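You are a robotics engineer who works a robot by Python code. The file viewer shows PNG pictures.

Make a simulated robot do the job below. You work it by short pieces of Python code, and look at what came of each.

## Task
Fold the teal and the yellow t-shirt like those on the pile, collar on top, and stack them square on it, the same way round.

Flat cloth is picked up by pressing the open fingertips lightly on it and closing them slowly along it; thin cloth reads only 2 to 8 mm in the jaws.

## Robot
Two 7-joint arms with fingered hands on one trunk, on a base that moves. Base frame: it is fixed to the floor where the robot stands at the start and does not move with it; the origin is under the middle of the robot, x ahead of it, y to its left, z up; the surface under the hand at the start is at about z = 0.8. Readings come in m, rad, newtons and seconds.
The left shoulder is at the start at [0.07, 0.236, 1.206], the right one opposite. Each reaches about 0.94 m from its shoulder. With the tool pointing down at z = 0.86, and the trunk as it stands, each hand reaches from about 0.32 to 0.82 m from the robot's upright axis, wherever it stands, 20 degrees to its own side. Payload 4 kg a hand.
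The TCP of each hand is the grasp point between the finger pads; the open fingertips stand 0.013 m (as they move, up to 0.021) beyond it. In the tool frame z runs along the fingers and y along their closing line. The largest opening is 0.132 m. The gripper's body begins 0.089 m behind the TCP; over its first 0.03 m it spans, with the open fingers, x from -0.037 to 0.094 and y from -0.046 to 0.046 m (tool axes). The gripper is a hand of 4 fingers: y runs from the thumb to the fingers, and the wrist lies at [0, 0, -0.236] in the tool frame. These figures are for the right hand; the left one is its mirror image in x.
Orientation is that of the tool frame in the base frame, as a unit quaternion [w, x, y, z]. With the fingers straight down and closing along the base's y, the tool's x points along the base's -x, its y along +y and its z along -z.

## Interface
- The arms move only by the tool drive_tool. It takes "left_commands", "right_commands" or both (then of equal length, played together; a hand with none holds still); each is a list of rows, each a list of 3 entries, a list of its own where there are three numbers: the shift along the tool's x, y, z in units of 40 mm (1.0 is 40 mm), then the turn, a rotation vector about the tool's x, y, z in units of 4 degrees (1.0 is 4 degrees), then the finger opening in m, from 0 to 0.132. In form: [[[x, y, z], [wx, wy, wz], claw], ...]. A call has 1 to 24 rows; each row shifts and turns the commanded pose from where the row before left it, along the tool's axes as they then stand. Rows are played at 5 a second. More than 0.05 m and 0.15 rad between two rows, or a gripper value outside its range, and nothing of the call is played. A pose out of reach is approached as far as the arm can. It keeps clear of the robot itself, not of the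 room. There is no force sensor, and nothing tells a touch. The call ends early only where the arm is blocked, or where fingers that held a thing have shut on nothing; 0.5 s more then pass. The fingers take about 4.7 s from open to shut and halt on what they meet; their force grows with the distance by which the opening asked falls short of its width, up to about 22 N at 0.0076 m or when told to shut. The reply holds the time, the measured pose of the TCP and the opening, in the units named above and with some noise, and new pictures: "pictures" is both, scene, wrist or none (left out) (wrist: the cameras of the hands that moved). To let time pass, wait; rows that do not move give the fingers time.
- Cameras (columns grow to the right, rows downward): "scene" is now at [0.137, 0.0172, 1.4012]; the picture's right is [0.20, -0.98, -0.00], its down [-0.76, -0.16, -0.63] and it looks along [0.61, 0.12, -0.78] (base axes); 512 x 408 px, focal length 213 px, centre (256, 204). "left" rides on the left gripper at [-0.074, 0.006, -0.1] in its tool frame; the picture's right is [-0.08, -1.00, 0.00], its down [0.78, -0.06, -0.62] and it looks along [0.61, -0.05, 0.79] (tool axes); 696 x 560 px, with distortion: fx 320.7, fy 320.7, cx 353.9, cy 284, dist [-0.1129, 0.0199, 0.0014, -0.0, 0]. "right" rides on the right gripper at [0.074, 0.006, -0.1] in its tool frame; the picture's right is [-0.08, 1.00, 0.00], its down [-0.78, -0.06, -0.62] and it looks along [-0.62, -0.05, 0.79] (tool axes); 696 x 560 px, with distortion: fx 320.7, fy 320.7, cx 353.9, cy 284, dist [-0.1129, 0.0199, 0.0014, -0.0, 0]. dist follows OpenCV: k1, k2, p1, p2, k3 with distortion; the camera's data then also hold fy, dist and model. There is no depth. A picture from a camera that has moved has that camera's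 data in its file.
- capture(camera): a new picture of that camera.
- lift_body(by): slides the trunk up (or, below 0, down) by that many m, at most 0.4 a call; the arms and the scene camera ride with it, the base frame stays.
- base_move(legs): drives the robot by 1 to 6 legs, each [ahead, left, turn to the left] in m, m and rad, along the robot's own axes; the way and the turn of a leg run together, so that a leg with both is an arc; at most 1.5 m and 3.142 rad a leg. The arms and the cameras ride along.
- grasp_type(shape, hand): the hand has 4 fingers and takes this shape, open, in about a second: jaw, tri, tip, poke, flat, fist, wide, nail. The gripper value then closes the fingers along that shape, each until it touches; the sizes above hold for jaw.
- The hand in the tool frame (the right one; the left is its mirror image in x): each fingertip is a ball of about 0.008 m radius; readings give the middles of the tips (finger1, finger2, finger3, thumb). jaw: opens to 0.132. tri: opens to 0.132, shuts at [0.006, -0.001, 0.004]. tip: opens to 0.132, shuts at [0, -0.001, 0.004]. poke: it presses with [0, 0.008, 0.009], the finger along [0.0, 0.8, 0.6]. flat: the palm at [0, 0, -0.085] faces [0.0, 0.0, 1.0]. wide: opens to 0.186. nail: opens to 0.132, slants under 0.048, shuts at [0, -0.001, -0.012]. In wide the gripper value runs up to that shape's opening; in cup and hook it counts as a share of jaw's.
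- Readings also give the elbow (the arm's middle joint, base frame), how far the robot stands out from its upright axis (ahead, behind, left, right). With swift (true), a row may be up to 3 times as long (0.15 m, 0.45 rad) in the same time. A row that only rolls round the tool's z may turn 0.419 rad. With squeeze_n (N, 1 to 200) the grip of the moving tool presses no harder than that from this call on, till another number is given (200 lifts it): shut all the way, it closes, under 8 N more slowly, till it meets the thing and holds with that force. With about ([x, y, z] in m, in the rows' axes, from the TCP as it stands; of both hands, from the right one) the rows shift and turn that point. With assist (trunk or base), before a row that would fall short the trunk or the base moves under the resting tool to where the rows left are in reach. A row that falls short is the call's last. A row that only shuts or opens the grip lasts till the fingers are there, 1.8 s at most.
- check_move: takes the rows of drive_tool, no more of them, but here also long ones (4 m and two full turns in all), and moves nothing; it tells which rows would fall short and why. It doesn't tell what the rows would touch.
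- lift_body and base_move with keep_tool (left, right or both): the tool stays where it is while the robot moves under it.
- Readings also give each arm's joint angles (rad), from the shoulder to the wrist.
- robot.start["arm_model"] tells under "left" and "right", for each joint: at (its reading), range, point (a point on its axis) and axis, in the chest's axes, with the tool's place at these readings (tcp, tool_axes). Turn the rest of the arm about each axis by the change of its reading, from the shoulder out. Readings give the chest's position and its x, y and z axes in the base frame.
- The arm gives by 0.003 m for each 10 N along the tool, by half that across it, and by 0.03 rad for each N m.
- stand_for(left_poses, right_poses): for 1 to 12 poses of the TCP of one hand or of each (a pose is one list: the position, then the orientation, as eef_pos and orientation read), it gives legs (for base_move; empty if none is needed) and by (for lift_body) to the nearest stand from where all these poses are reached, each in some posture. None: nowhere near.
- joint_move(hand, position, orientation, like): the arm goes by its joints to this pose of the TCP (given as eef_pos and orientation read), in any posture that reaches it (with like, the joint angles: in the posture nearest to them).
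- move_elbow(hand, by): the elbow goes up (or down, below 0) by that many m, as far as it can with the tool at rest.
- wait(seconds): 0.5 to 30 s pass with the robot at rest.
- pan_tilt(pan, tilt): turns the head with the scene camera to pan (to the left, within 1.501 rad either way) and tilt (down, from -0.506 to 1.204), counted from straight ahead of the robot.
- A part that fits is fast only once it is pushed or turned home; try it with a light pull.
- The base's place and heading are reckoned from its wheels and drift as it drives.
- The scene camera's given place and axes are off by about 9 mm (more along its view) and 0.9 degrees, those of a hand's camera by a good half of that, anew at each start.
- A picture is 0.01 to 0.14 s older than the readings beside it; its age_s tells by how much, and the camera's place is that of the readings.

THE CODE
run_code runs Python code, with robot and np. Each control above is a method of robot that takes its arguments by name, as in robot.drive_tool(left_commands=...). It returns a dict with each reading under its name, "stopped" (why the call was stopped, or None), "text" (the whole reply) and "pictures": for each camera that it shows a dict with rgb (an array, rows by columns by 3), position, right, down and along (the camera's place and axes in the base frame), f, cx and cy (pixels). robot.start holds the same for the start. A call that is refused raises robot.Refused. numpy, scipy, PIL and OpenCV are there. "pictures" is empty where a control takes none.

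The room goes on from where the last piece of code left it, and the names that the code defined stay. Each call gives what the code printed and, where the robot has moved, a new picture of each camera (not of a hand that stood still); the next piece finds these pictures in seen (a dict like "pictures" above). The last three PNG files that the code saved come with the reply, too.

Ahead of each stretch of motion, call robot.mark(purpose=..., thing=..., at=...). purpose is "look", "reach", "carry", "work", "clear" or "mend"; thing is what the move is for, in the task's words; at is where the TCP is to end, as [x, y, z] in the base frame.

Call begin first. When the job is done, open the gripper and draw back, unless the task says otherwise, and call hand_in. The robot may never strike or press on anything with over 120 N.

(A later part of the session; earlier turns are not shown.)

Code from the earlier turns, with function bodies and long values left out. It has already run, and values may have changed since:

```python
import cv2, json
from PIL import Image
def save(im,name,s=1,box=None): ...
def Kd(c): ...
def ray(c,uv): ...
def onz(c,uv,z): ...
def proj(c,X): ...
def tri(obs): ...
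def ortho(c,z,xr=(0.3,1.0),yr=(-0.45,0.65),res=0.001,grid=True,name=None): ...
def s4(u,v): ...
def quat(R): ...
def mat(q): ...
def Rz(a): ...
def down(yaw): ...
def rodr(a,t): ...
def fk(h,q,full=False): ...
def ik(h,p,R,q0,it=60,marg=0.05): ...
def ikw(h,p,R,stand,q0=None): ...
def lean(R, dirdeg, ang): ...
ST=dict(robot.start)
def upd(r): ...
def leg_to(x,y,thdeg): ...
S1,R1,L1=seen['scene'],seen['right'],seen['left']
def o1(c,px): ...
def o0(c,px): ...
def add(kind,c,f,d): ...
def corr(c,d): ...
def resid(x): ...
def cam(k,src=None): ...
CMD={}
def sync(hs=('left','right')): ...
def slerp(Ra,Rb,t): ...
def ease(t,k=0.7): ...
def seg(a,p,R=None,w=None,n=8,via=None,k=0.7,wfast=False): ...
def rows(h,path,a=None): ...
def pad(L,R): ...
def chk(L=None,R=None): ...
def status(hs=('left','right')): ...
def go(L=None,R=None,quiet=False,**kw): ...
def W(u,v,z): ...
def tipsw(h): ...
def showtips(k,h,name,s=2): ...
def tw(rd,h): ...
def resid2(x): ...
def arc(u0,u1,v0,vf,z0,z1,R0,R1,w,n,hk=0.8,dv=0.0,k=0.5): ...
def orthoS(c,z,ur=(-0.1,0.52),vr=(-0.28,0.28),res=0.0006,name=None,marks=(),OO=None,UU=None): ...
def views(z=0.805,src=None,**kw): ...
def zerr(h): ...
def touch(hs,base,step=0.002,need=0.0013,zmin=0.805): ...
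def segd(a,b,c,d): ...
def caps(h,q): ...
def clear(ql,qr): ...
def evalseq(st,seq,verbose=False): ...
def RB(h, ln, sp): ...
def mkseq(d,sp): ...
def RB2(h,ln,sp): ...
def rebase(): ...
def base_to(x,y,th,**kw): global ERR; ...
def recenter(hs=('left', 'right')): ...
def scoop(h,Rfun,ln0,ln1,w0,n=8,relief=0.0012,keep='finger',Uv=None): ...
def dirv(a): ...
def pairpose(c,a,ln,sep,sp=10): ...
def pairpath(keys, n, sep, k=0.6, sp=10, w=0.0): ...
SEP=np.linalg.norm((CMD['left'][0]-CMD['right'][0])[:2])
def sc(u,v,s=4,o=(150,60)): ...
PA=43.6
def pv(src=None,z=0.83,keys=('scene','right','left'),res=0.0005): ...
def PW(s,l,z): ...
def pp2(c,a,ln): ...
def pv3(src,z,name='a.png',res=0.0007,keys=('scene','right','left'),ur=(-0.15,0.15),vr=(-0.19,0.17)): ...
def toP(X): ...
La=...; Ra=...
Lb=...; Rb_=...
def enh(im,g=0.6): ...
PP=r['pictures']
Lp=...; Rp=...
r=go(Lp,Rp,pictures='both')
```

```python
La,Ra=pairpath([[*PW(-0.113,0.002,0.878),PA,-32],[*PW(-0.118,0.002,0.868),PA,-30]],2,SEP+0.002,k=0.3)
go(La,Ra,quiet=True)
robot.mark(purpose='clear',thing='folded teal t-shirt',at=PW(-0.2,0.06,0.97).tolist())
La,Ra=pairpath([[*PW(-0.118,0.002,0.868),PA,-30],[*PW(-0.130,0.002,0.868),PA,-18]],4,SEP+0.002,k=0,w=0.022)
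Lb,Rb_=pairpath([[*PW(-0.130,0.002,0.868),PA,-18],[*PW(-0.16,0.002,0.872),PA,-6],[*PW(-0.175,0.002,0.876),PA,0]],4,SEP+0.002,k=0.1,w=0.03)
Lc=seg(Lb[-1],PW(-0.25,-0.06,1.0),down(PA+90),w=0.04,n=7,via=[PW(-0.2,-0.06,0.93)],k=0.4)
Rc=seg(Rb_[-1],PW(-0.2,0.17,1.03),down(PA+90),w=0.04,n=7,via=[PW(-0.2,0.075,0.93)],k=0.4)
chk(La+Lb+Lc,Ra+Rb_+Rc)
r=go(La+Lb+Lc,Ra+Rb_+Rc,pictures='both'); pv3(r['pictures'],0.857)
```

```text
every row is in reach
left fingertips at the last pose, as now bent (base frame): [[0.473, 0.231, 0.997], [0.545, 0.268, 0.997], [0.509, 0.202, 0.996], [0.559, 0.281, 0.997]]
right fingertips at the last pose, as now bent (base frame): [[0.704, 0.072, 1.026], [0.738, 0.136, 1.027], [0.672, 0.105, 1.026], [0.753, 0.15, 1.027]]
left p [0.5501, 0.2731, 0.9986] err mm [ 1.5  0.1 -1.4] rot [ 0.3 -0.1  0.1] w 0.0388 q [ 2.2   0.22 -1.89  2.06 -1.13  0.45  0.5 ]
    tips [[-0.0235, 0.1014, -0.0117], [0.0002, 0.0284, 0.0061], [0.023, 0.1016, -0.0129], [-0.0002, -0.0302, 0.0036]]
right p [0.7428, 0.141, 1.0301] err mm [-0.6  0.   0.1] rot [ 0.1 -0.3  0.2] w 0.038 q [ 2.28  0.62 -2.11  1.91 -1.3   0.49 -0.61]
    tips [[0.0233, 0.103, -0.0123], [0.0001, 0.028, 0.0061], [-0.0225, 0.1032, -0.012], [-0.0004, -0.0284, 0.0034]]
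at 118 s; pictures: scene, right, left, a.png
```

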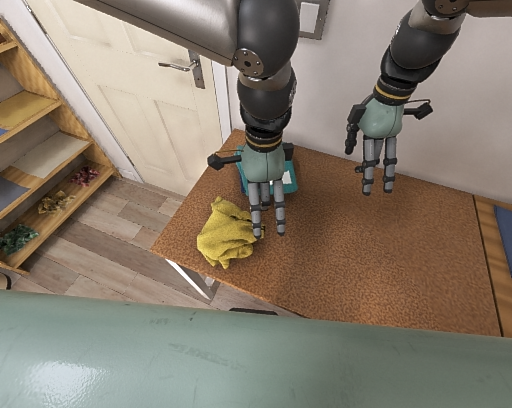

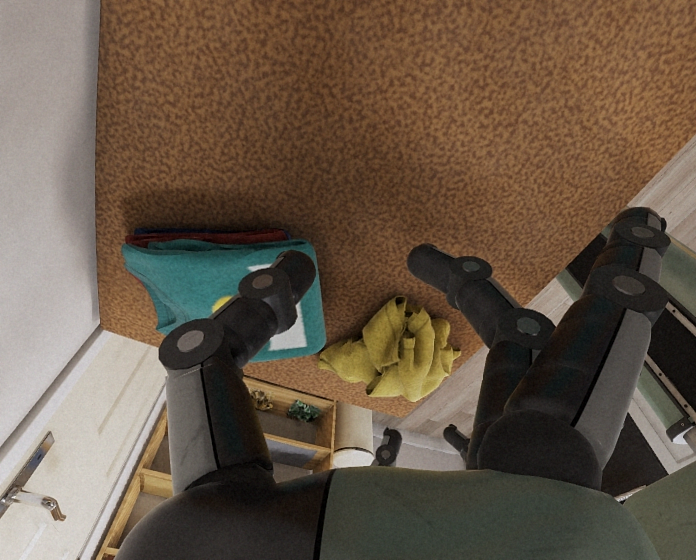

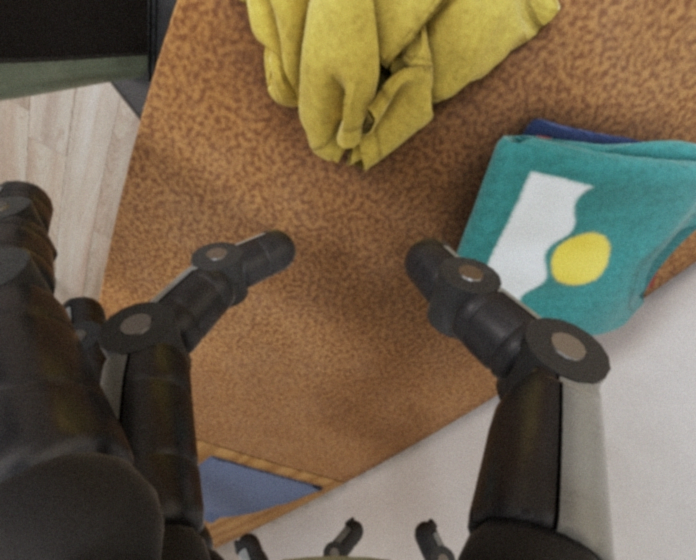

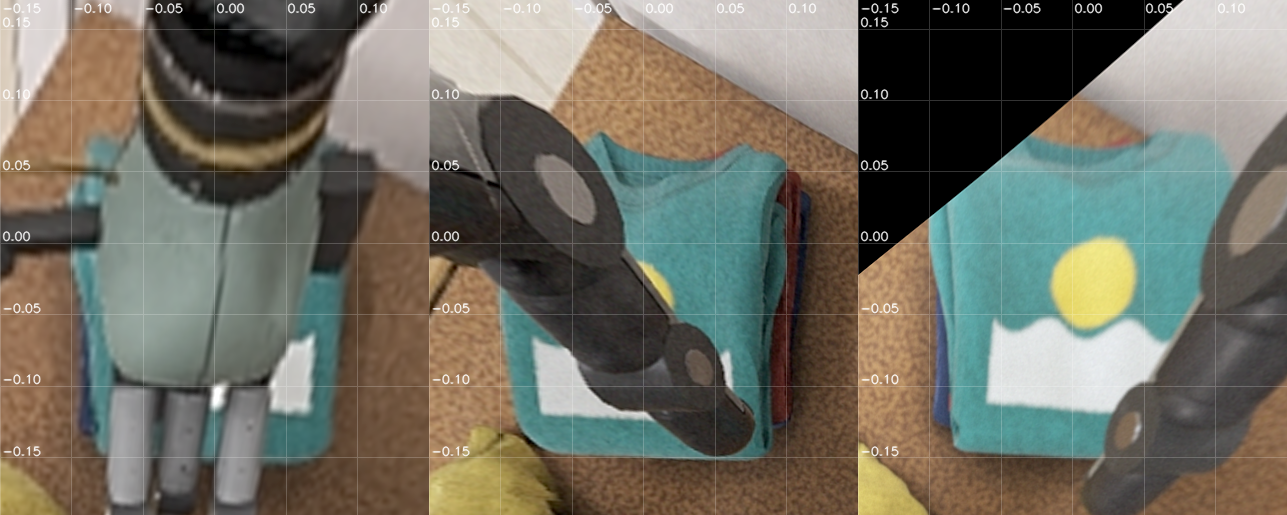

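```python
PP=r['pictures']; cs_,cr_,cl_=cam('scene',PP),cam('right',PP),cam('left',PP)
save(enh(PP['right']['rgb']),'a.png',5,(110,205,345,385)); save(PP['left']['rgb'],'b.png',4,(440,100,696,350)); save(PP['scene']['rgb'],'c.png',10,(222,125,312,215))
```

```text
at 118 s; pictures: a.png, b.png, c.png
```

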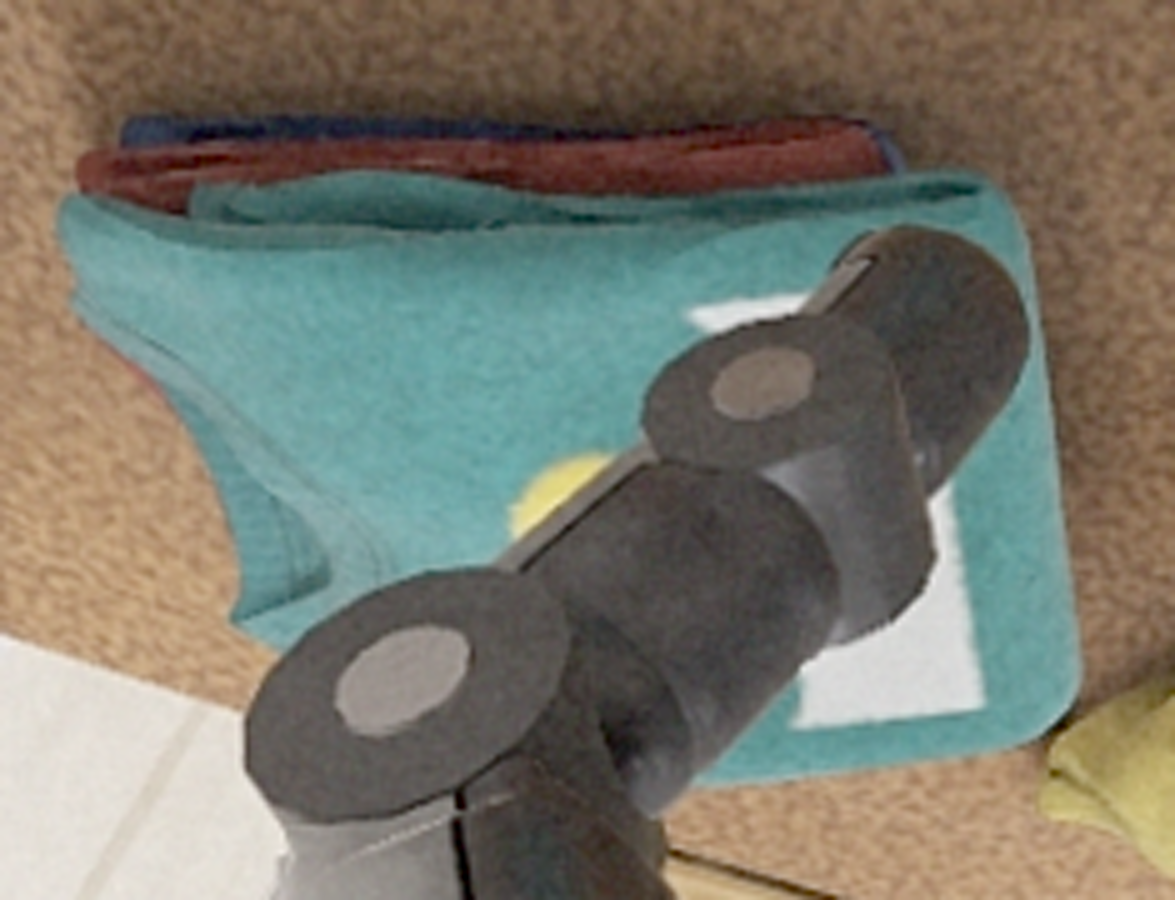

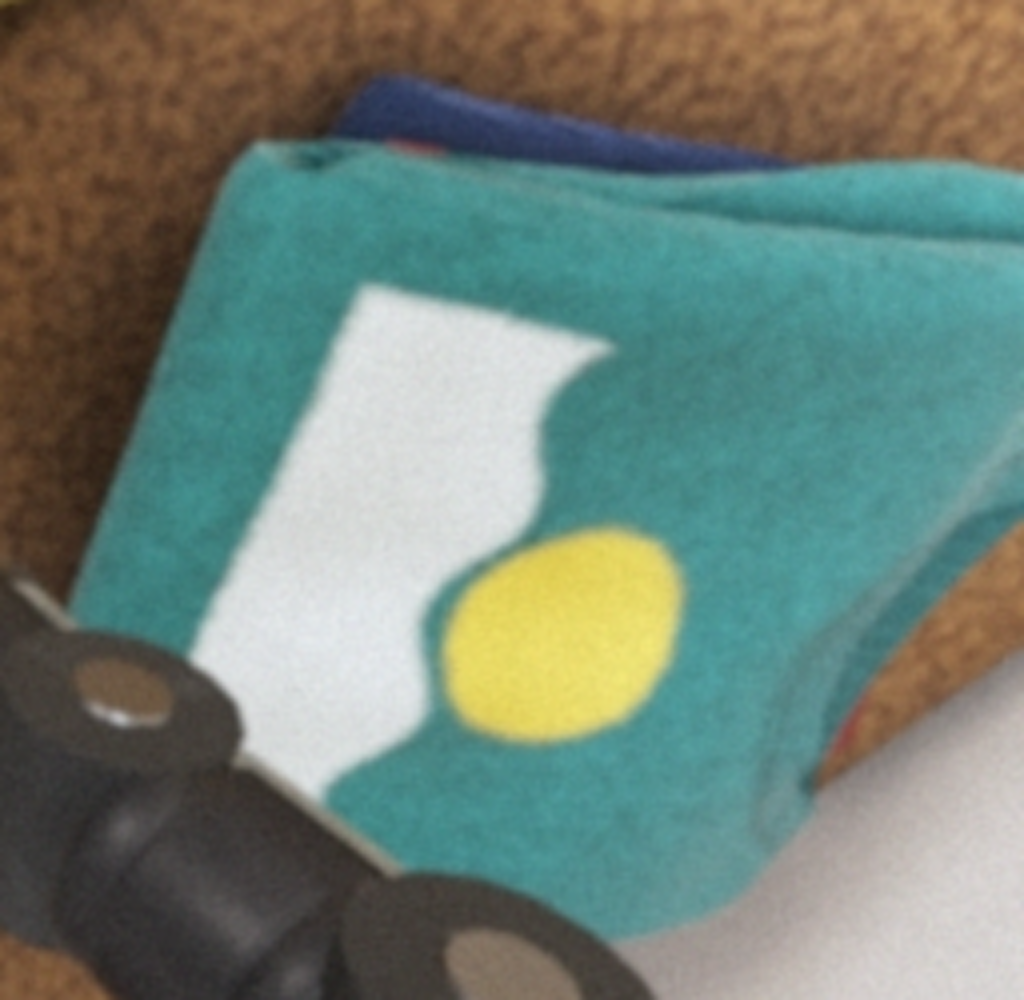

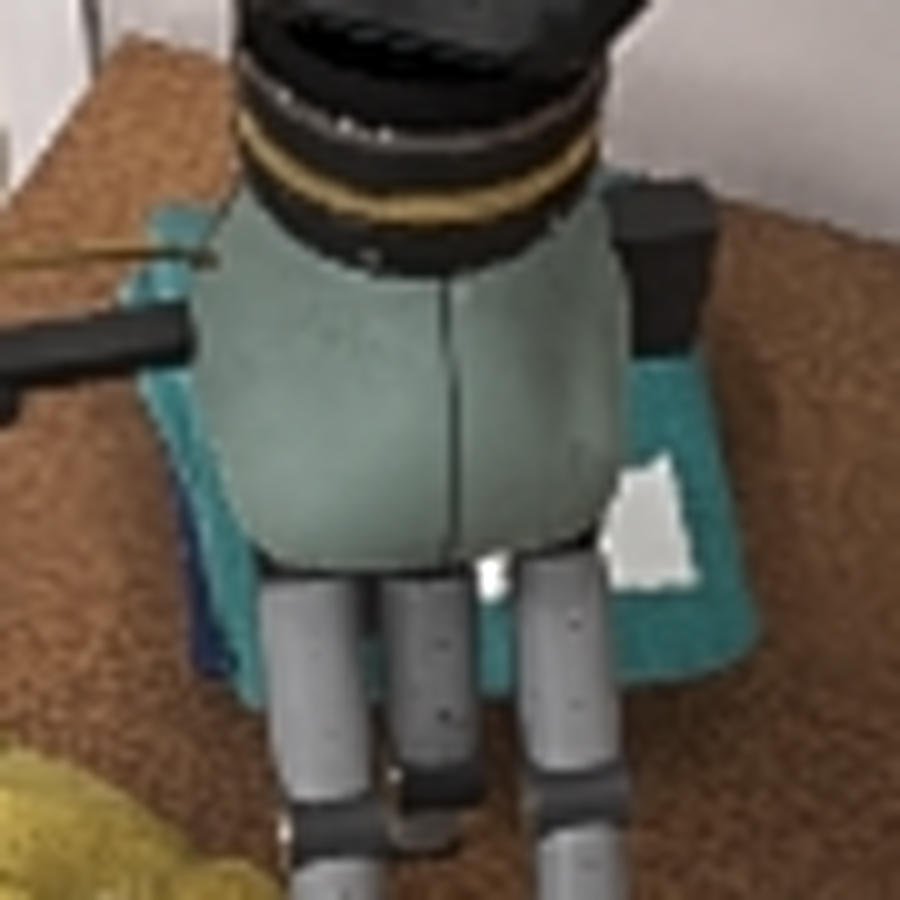

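```python
ra=lambda u,v: sc(u,v,5,(110,205)); lb=lambda u,v: sc(u,v,4,(440,100)); sb=lambda u,v: sc(u,v,10,(222,125))
for nm,ob in dict(print_nl=[(cr_,ra(986,708)),(cl_,lb(364,283))],print_fl=[(cr_,ra(795,727)),(cl_,lb(617,346))],print_fr=[(cr_,ra(686,310)),(cs_,sb(668,452))]).items(): X,e=tri(ob); print(nm,toP(X),e)
for nm,c,uv,z in [('teal fold R',cr_,ra(995,185),0.845),('teal shoulder R',cr_,ra(62,200),0.85),('teal hem R',cr_,ra(192,190),0.84),('red fold R',cr_,ra(885,140),0.828),('red far R',cr_,ra(80,160),0.825),('blue fold R',cr_,ra(900,150),0.81),('blue far R',cr_,ra(125,125),0.81),('teal neck L',cr_,ra(233,618),0.85),('teal fold L',cl_,lb(250,150),0.845),('blue fold L',cl_,lb(375,80),0.81),('red fold L',cl_,lb(390,143),0.83)]:
    print(nm,toP(onz(c,uv,z)))
```

```text
print_nl [-0.12  -0.063  0.867] [array([-1.7,  1. ]), array([-3.7, -0.3])]
print_fl [-0.072 -0.06   0.874] [array([-2.3,  1.7]), array([-5.1, -0.7])]
print_fr [-0.077  0.066  0.869] [array([-2.3,  1.8]), array([0.4, 0.9])]
teal fold R [-0.145  0.079  0.845]
teal shoulder R [0.064 0.095 0.85 ]
teal hem R [0.039 0.09  0.84 ]
red fold R [-0.119  0.082  0.828]
red far R [0.077 0.092 0.825]
blue fold R [-0.117  0.07   0.81 ]
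blue far R [0.073 0.093 0.81 ]
teal neck L [ 0.083 -0.035  0.85 ]
teal fold L [-0.137 -0.079  0.845]
blue fold L [-0.097 -0.091  0.81 ]
red fold L [-0.101 -0.082  0.83 ]
at 118 s; pictures: none, as the robot has not moved
```

```python
recenter()
Rn=lean(down(PA+180),PA,8)
Rp=seg('right',PW(-0.168,0.002,0.853),Rn,w=0.095,n=14,via=[PW(-0.18,0.03,0.97)],k=0.2,wfast=True)
Rq=seg(Rp[-1],PW(-0.124,0.002,0.854),n=7,k=0.5)
chk(None,Rp+Rq)
robot.mark(purpose='mend',thing='folded teal t-shirt, nudge it square on the pile',at=PW(-0.124,0.002,0.854).tolist())
r=go(None,Rp,pictures='both')
```

```text
right hand would fall short: row 10, 11, 12, 13, 14 (row 10: the arm would meet the other arm; short by 0.009 m and 0.052 rad; another posture of the arm reaches the last pose; with assist the robot looks for a place from which the rows are in reach)
right fingertips at the last pose, as now bent (base frame): [[0.77, 0.255, 0.869], [0.704, 0.296, 0.848], [0.736, 0.225, 0.862], [0.664, 0.337, 0.85]]
right p [0.665, 0.2593, 0.9189] err mm [ 14.3 -25.4  65.9] rot [  0.1   2.7 -27.7] w 0.092 q [ 2.33  0.06 -2.48  1.97 -0.59  0.33 -1.13]
    tips [[0.0233, 0.103, -0.0123], [-0.0005, 0.0546, 0.0055], [-0.0225, 0.1032, -0.012], [0.0003, -0.0565, 0.0035]]
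at 121 s; pictures: scene, right
```

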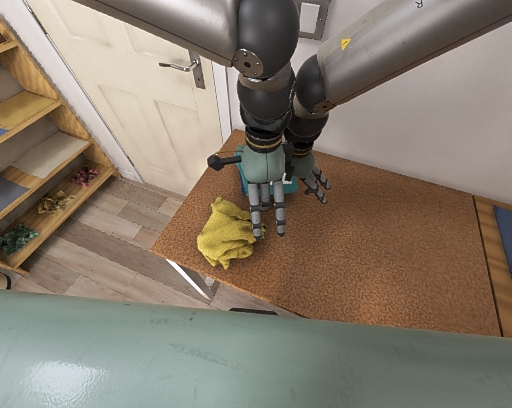

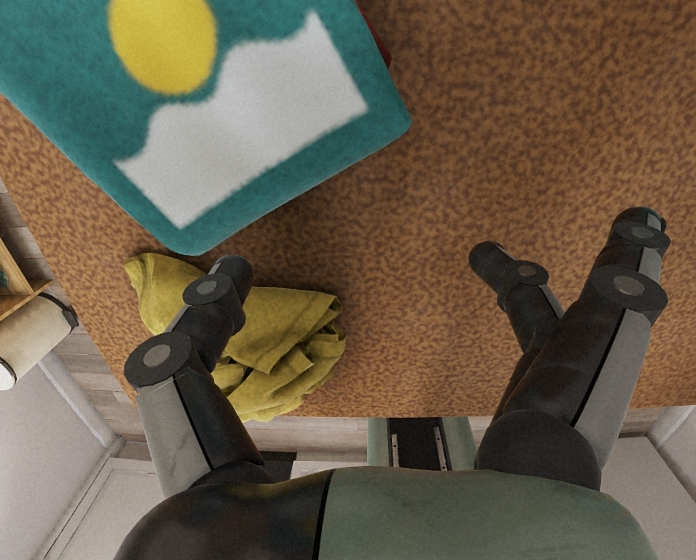

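```python
print(r['text'][:600])
def resync(h): CMD[h]=(np.array(ST[h+'_eef_pos'],float),mat(ST[h+'_orientation']),CMD[h][2])
resync('right')
def ok(L=None,R=None,show=True):
    L,R=pad(L,R); kw={}
    for h,p in (('left',L),('right',R)):
        if p:
            if len(p)>24: p=[p[i] for i in np.linspace(0,len(p)-1,24).round().astype(int)]
            kw[h+'_commands']=rows(h,p)
    t=robot.check_move(**kw)['text']; good=t.startswith('every row is in reach')
    if not good and show: print([l for l in t.split('\n') if 'fingertips' not in l])
    return good
def run(L=None,R=None,**kw):
    if not ok(L,R): raise RuntimeError('not in reach; nothing moved')
    r=go(L,R,**kw)
    for h,p in (('left',L),('right',R)):
        if p and np.linalg.norm(np.array(ST[h+'_eef_pos'])-CMD[h][0])>0.008: print('!!! fell short',h); resync(h)
    return r
Lp=seg('left',[0.45,0.50,1.02],down(PA+90),n=9)
Rp=[CMD['right']]*2+seg('right',PW(-0.168,0.002,0.853),Rn,w=0.095,n=7,via=[PW(-0.17,0.01,0.90)])
r=run(Lp,Rp,pictures='both')
```

```text
time: 121.5
left_eef_pos: [0.5489, 0.2732, 0.9991]
left_orientation: [-0.003, 0.919, -0.393, 0.0]
left_grip_width: 0.0388
left_shape: tip
left_fingertips: [[-0.0235, 0.1014, -0.0117], [0.0002, 0.0284, 0.0061], [0.023, 0.1016, -0.0129], [-0.0002, -0.0302, 0.0036]]
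left_joint angles: [2.197, 0.222, -1.888, 2.063, -1.133, 0.45, 0.508]
left_elbow: [0.369, 0.4851, 1.4011]
right_eef_pos: [0.665, 0.2593, 0.9189]
right_orientation: [-0.019, 0.989, 0.137, 0.048]
right_grip_width: 0.092
right_shape: tip
right_fingertips: [[0.0233, 0.103, -0.0123], [-0.0005, 0.0546, 0.0055], [-0.0225, 0.1032, -0.012], [0
left p [0.4499, 0.5, 1.0201] err mm [-0.1  0.   0.1] rot [ 0.2 -0.1  0.1] w 0.0388 q [ 2.4   0.85 -2.17  2.19 -1.32  0.45 -0.1 ]
    tips [[-0.0235, 0.1014, -0.0117], [0.0002, 0.0284, 0.0061], [0.023, 0.1016, -0.0129], [-0.0002, -0.0302, 0.0036]]
right p [0.6506, 0.2853, 0.8531] err mm [-0.1  0.6  0.1] rot [-0.   0.1  0.1] w 0.092 q [ 2.03  0.13 -2.3   1.89 -0.8   0.11 -1.69]
    tips [[0.0233, 0.103, -0.0123], [-0.0005, 0.0546, 0.0055], [-0.0225, 0.1032, -0.012], [0.0003, -0.0565, 0.0035]]
at 124 s; pictures: scene, right, left
```

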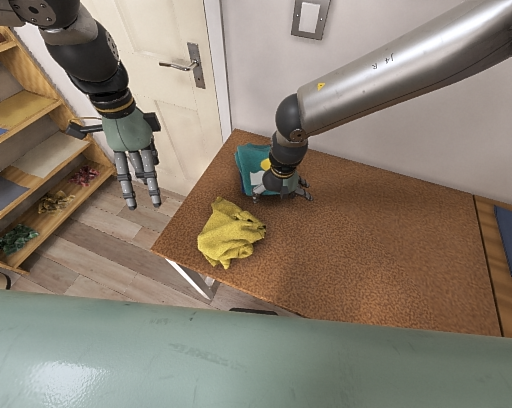

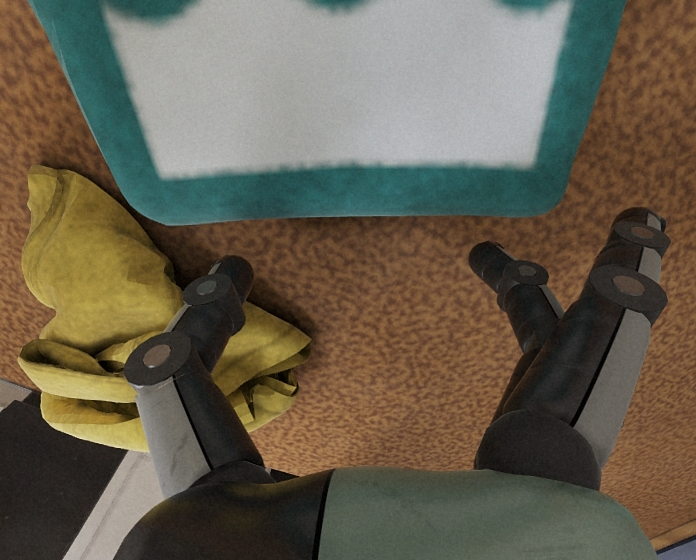

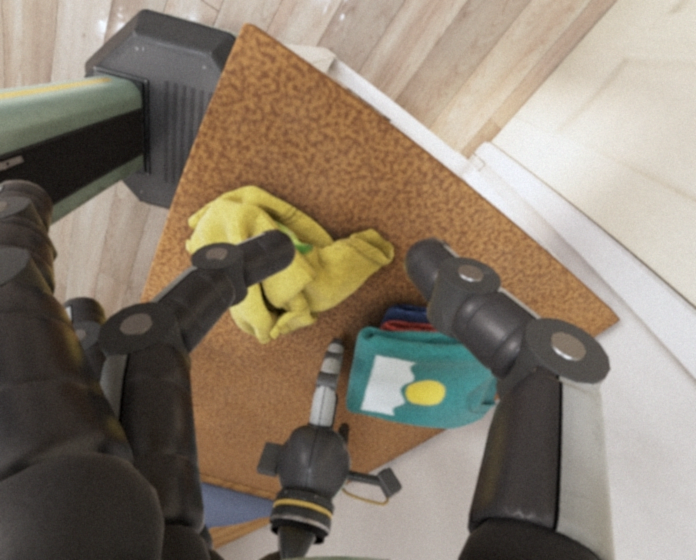

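```python
Lb4=r['pictures']['left']
Rq=seg('right',PW(-0.127,0.002,0.855),Rn,n=8,k=0.4)
r=run(None,Rq,pictures='both')
Laf=robot.capture(camera='left')['pictures']['left']
Image.fromarray(np.vstack([cv2.resize(x['rgb'][290:440,310:520],None,fx=4,fy=4,interpolation=cv2.INTER_CUBIC) for x in (Lb4,Laf)])).save('a.png')
```

```text
right p [0.68, 0.3142, 0.8546] err mm [-0.4  1.2 -0.4] rot [-0.2  0.1  0.1] w 0.092 q [ 1.97  0.12 -2.25  1.73 -0.87  0.16 -1.79]
    tips [[0.0233, 0.103, -0.0123], [-0.0005, 0.0546, 0.0055], [-0.0225, 0.1032, -0.012], [0.0005, -0.0573, 0.0048]]
at 126 s; pictures: scene, right, a.png
```

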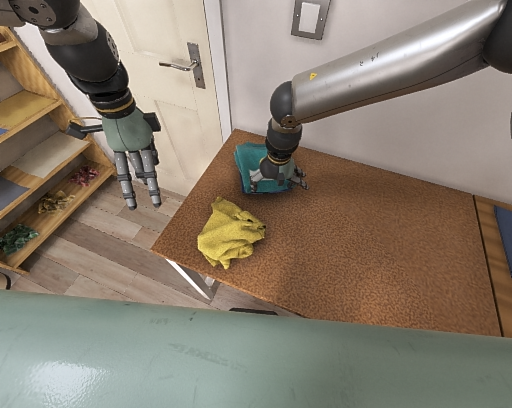

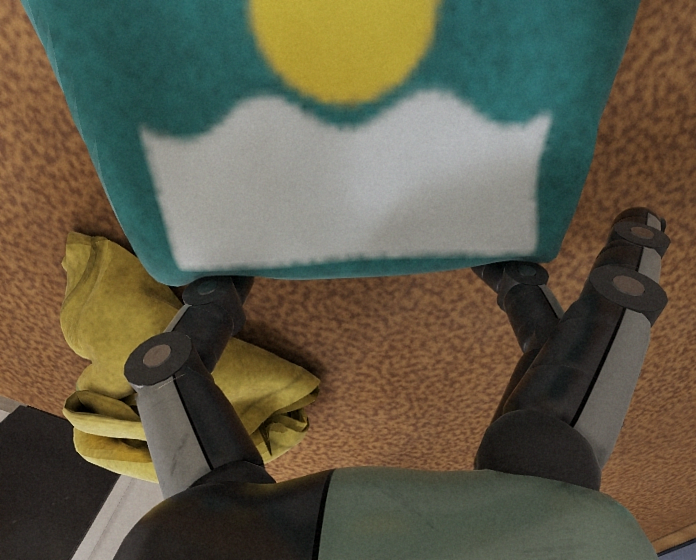

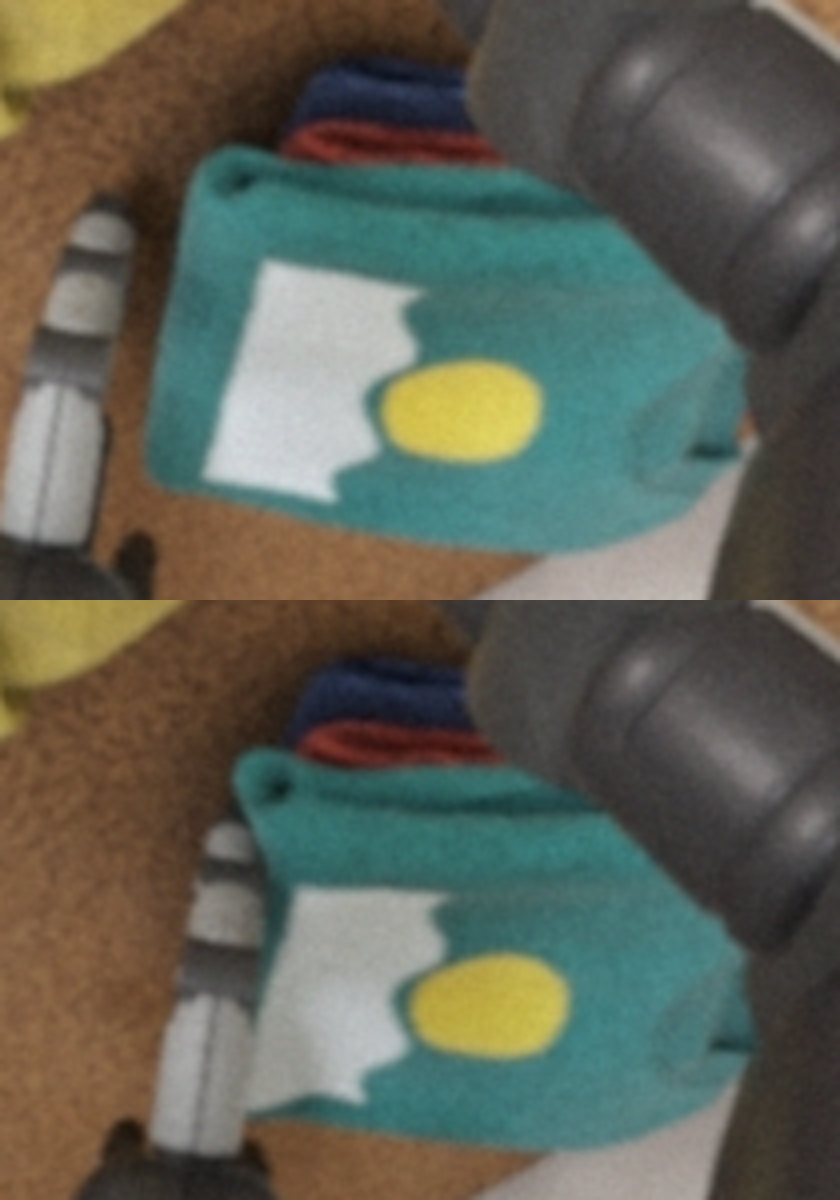

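```python
Rq=seg('right',PW(-0.115,0.002,0.854),Rn,n=3,k=0.4)
r=run(None,Rq,pictures='both')
Laf2=robot.capture(camera='left')['pictures']['left']
Image.fromarray(np.vstack([cv2.resize(x['rgb'][290:440,310:520],None,fx=4,fy=4,interpolation=cv2.INTER_CUBIC) for x in (Lb4,Laf2)])).save('a.png')
```

```text
right p [0.6887, 0.322, 0.8537] err mm [-0.4  0.8 -0.3] rot [-0.   0.1  0.1] w 0.0946 q [ 1.96  0.11 -2.25  1.68 -0.86  0.18 -1.82]
    tips [[0.0233, 0.103, -0.0123], [0.0, 0.0562, 0.0048], [-0.0225, 0.1032, -0.012], [0.0005, -0.0573, 0.0048]]
at 128 s; pictures: scene, right, a.png
```

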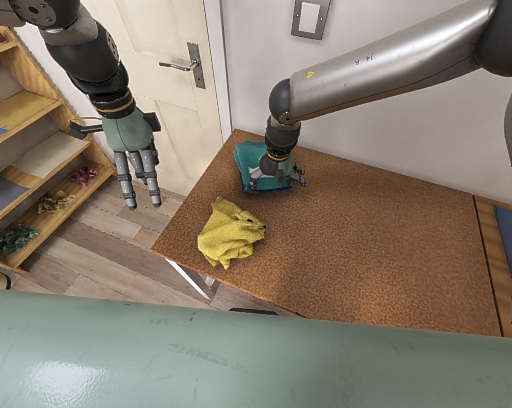

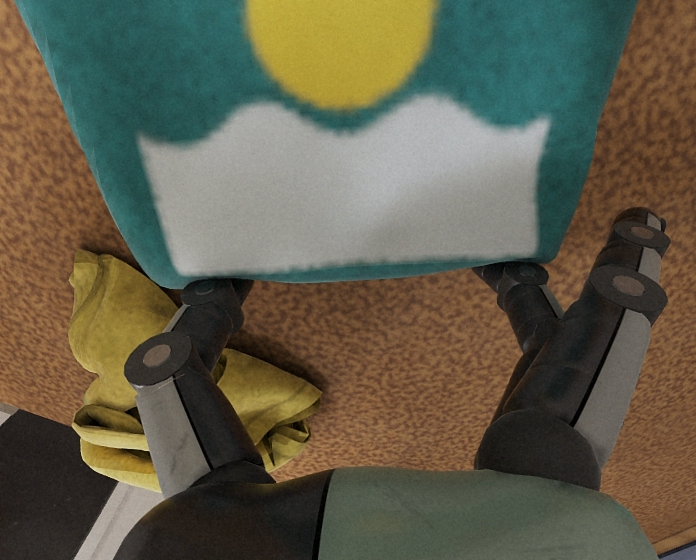

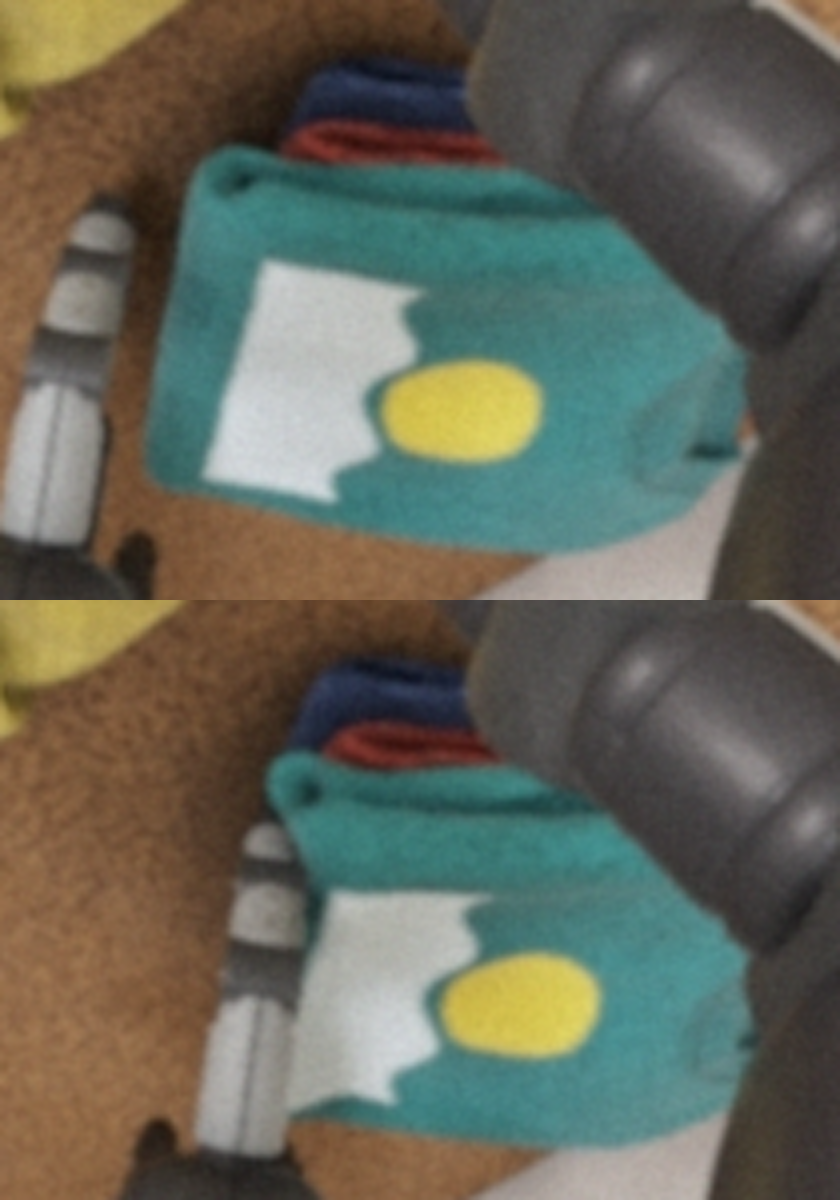

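```python
robot.mark(purpose='clear',thing='folded teal t-shirt',at=[0.60,0.22,0.99])
Rp=seg('right',[0.60,0.22,0.99],down(PA+135),w=0.05,n=9,via=[PW(-0.19,0.005,0.86)],k=0.5)
r=run(None,Rp,pictures='both')
PP=dict(r['pictures']); PP['left']=robot.capture(camera='left')['pictures']['left']
pv3(PP,0.866,'c.png')
BY=dict(xr=(0.33,0.68),yr=(0.2,0.55),res=0.0006)
Image.fromarray(np.hstack([enh(ortho(cam(k,PP),0.83,**BY),0.8) for k in('scene','right','left')])).save('a.png')
```

```text
right p [0.6005, 0.2198, 0.9898] err mm [ 0.5 -0.2 -0.2] rot [-0.1 -0.3  0.3] w 0.0448 q [ 2.19  0.36 -1.96  2.11 -1.15  0.42 -0.87]
    tips [[0.0222, 0.098, -0.008], [-0.0006, 0.0278, 0.0038], [-0.0227, 0.0985, -0.0087], [0.0, -0.0319, 0.0032]]
at 131 s; pictures: scene, right, c.png, a.png
```

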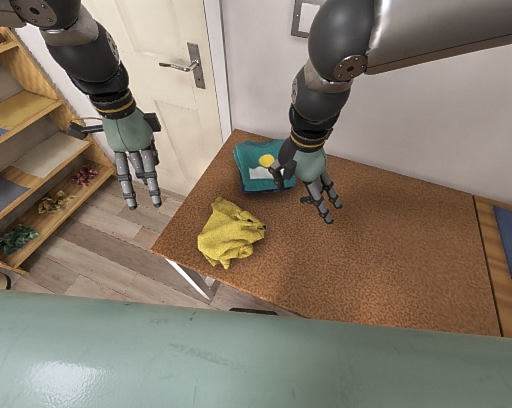

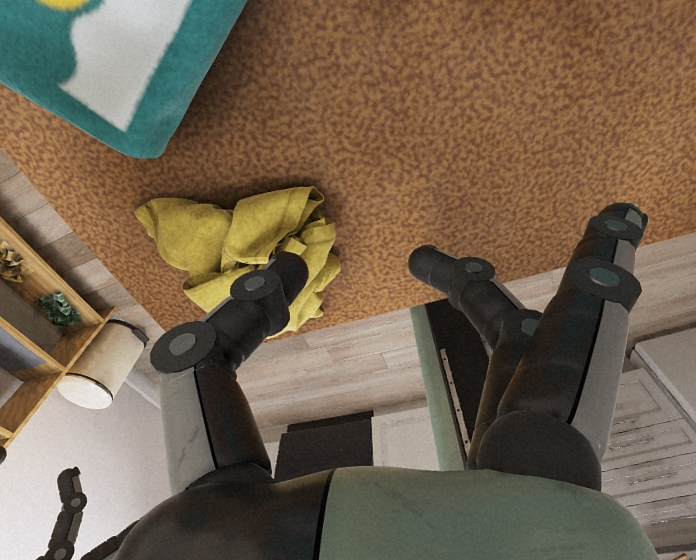

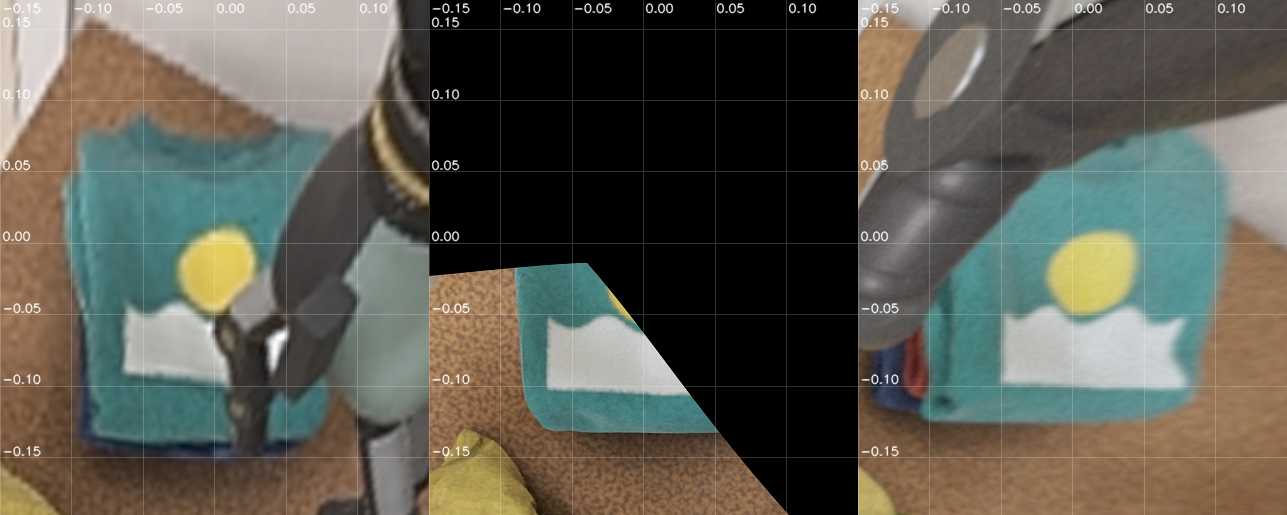

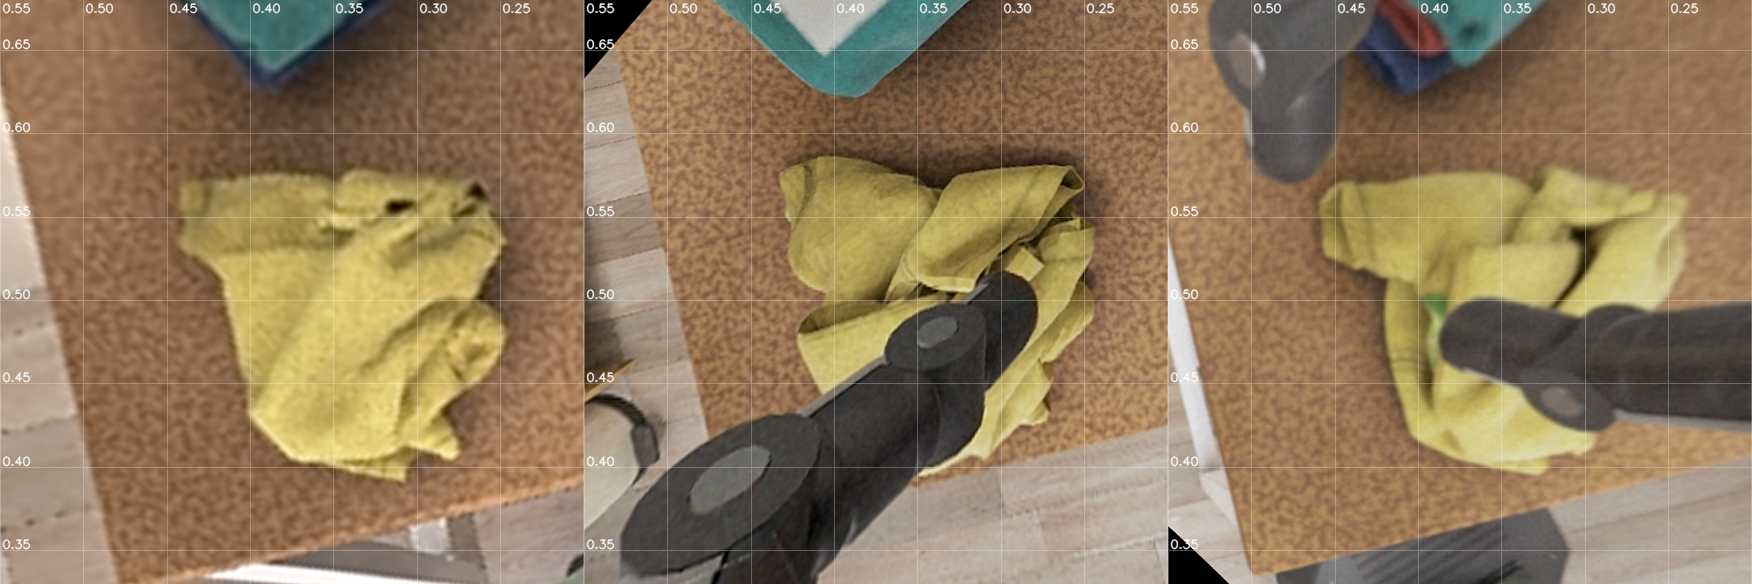

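```python
Y0=PP
save(enh(PP['right']['rgb'],0.75),'a.png',5,(120,170,360,350)); save(PP['left']['rgb'],'b.png',5,(175,170,405,355)); save(PP['scene']['rgb'],'c.png',11,(188,188,278,278))
```

```text
at 131 s; pictures: a.png, b.png, c.png
```

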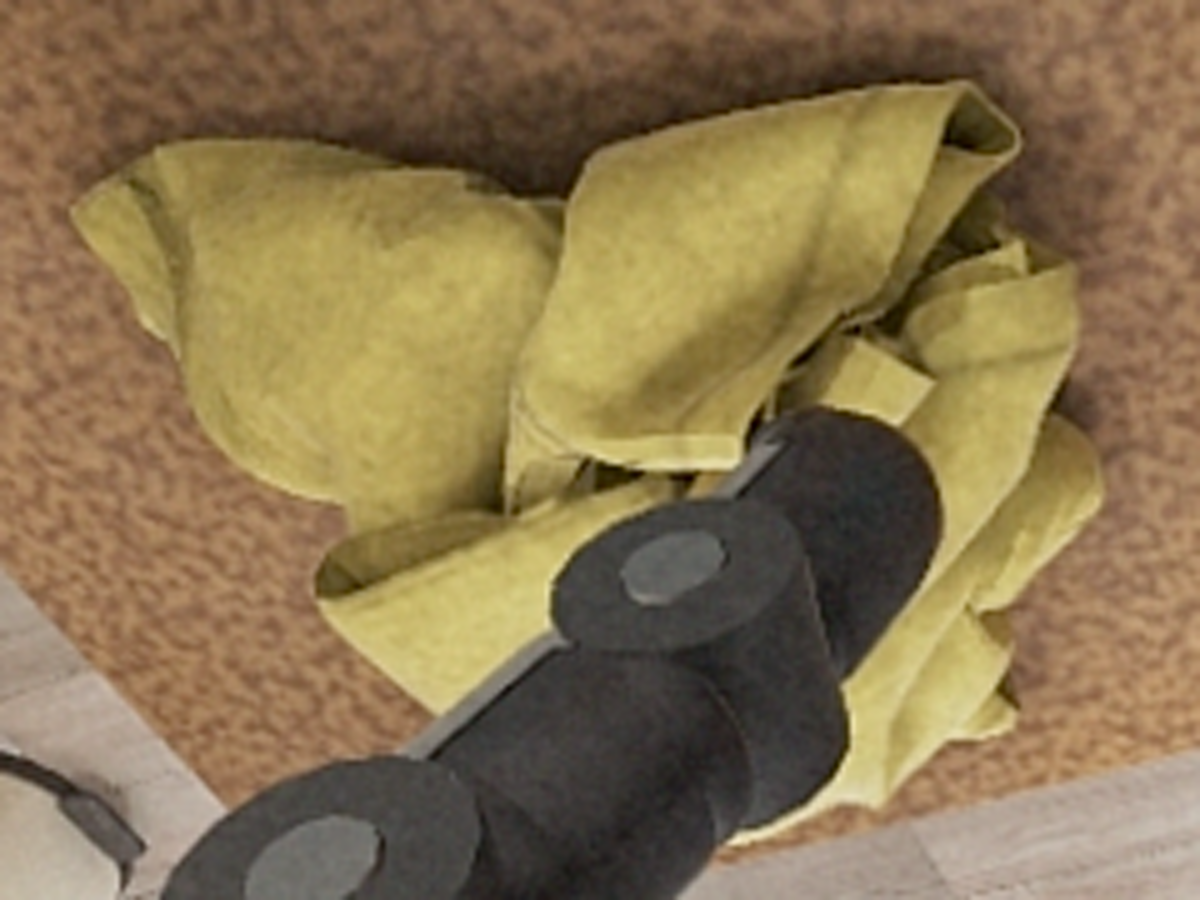

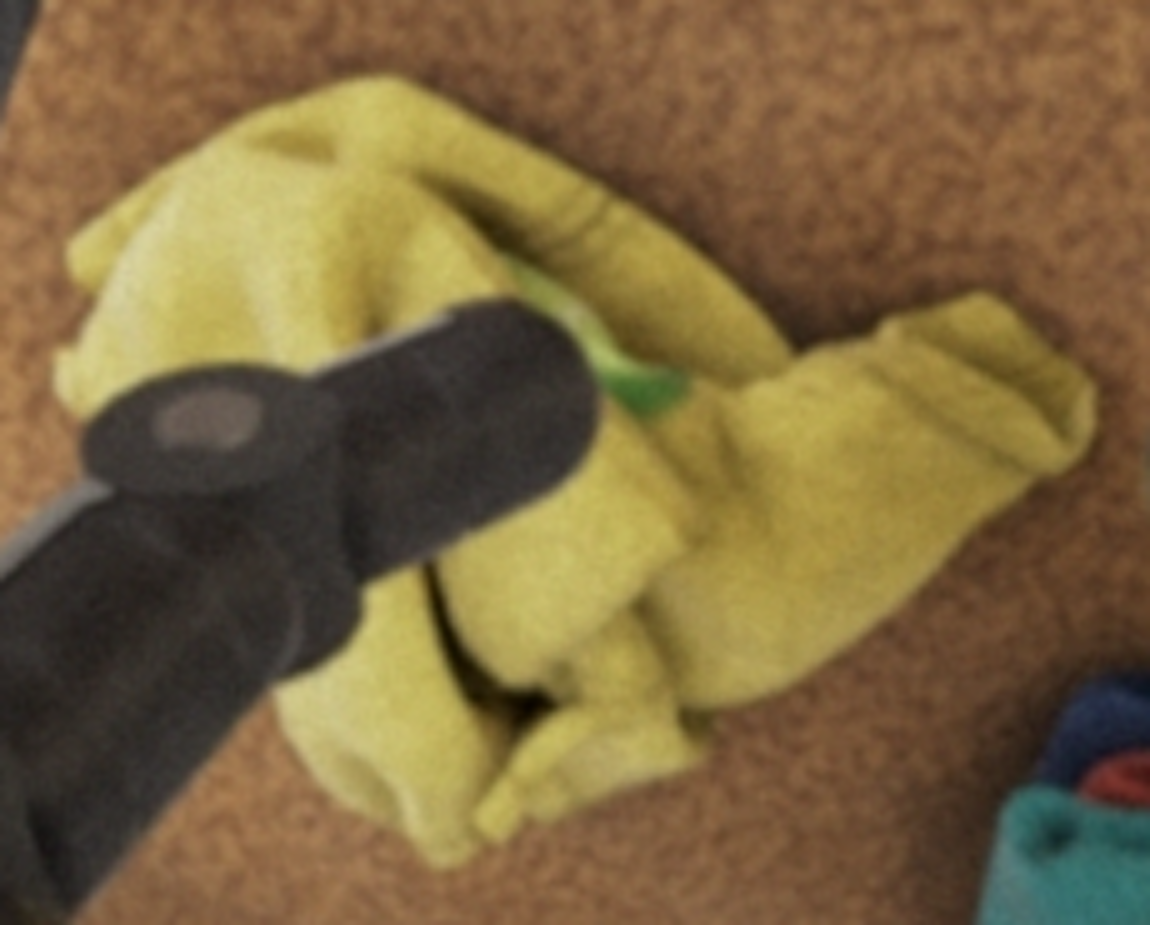

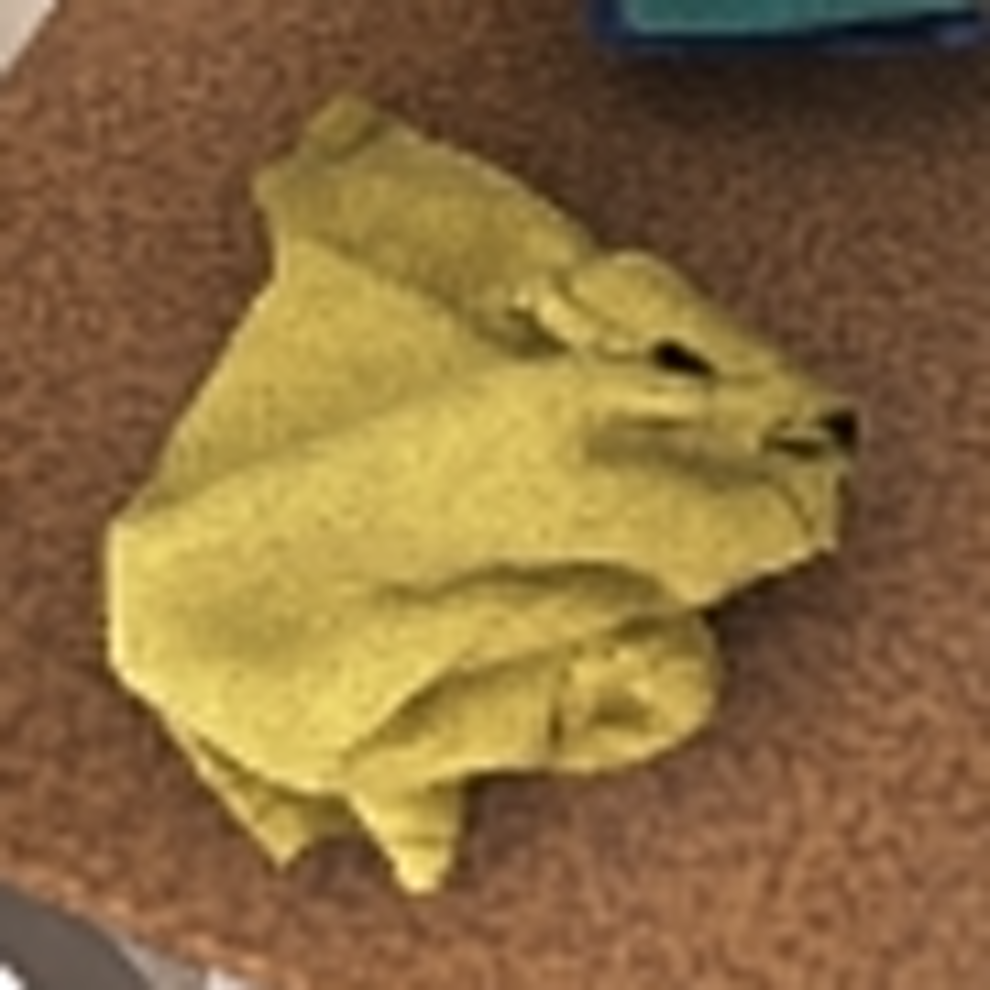

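```python
cs_,cr_,cl_=cam('scene',PP),cam('right',PP),cam('left',PP)
ra=lambda u,v: sc(u,v,5,(120,170)); lb=lambda u,v: sc(u,v,5,(175,170)); sb=lambda u,v: sc(u,v,11,(188,188))
for nm,ob in dict(a_tip=[(cr_,ra(72,208)),(cl_,lb(1095,400)),(cs_,sb(345,95))],a_tip2=[(cr_,ra(150,330)),(cl_,lb(980,295))],c=[(cr_,ra(1075,265)),(cl_,lb(445,865)),(cs_,sb(832,545))],b=[(cr_,ra(1020,140)),(cs_,sb(855,430))],b2=[(cr_,ra(742,455)),(cl_,lb(495,835))],left=[(cr_,ra(320,595)),(cl_,lb(685,540)),(cs_,sb(290,240))]).items(): print(nm,tri(ob))
save(L1['rgb'],'a.png',4,(150,0,370,220))
```

```text
a_tip (array([0.573, 0.449, 0.812]), [array([-3.8, -2.5]), array([-1.3,  2.2]), array([-0.8,  1.1])])
a_tip2 (array([0.538, 0.448, 0.806]), [array([0.1, 0.1]), array([0.1, 0. ])])
c (array([0.546, 0.247, 0.833]), [array([-3.8, -0.7]), array([-7.5, -5.8]), array([ 2.4, -3.1])])
b (array([0.567, 0.256, 0.829]), [array([-5.8,  1.6]), array([1.6, 0.9])])
b2 (array([0.537, 0.301, 0.873]), [array([-2.1, -1.9]), array([-2.2,  0.2])])
left (array([0.51 , 0.394, 0.871]), [array([-4.3,  2.2]), array([-0.5, -2.1]), array([1.6, 0.6])])
at 131 s; pictures: a.png
```

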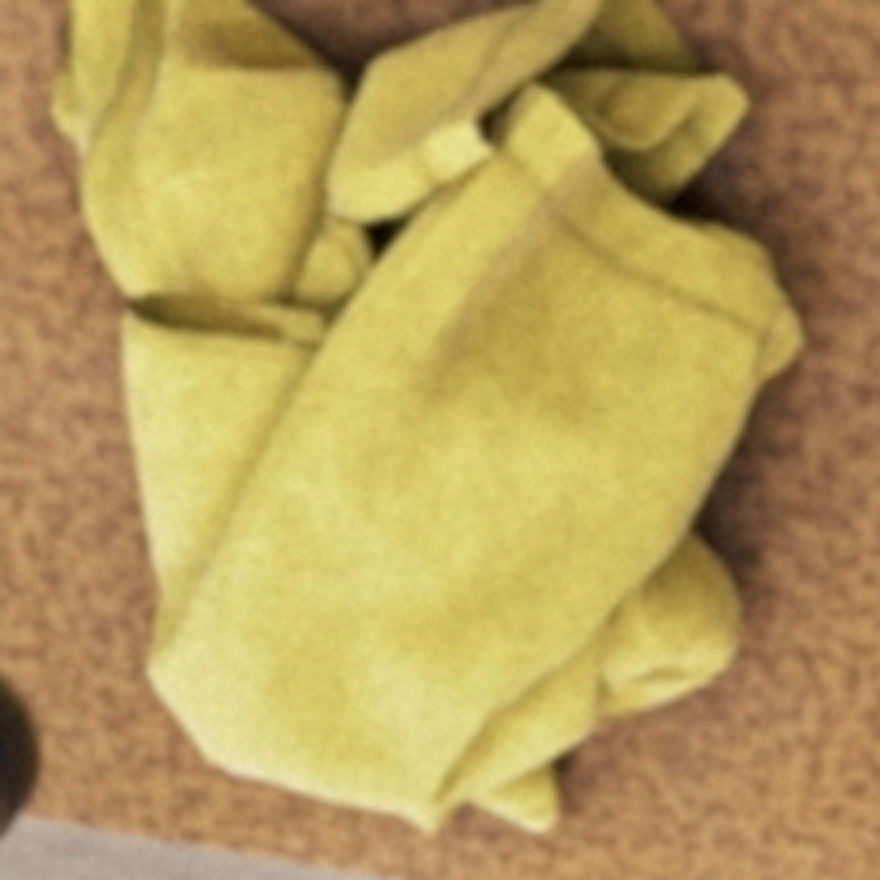

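```python
recenter()
robot.mark(purpose='reach',thing='yellow t-shirt, hem',at=[0.545,0.275,0.86])
Rp=seg('right',[0.525,0.275,0.935],down(PA+135),w=0.06,n=6,wfast=True)
r=run(None,Rp,pictures='both')
save(enh(r['pictures']['right']['rgb'],0.75),'a.png',3,(100,40,500,360))
```

```text
right p [0.5244, 0.2752, 0.9343] err mm [-0.6  0.2 -0.7] rot [-0.1 -0.2  0.4] w 0.0597 q [ 2.07  0.1  -1.92  2.05 -1.09  0.3  -0.66]
    tips [[0.0223, 0.0976, -0.0087], [-0.0002, 0.0382, 0.0053], [-0.0233, 0.1022, -0.0124], [0.0003, -0.0404, 0.0039]]
at 132 s; pictures: scene, right, a.png
```

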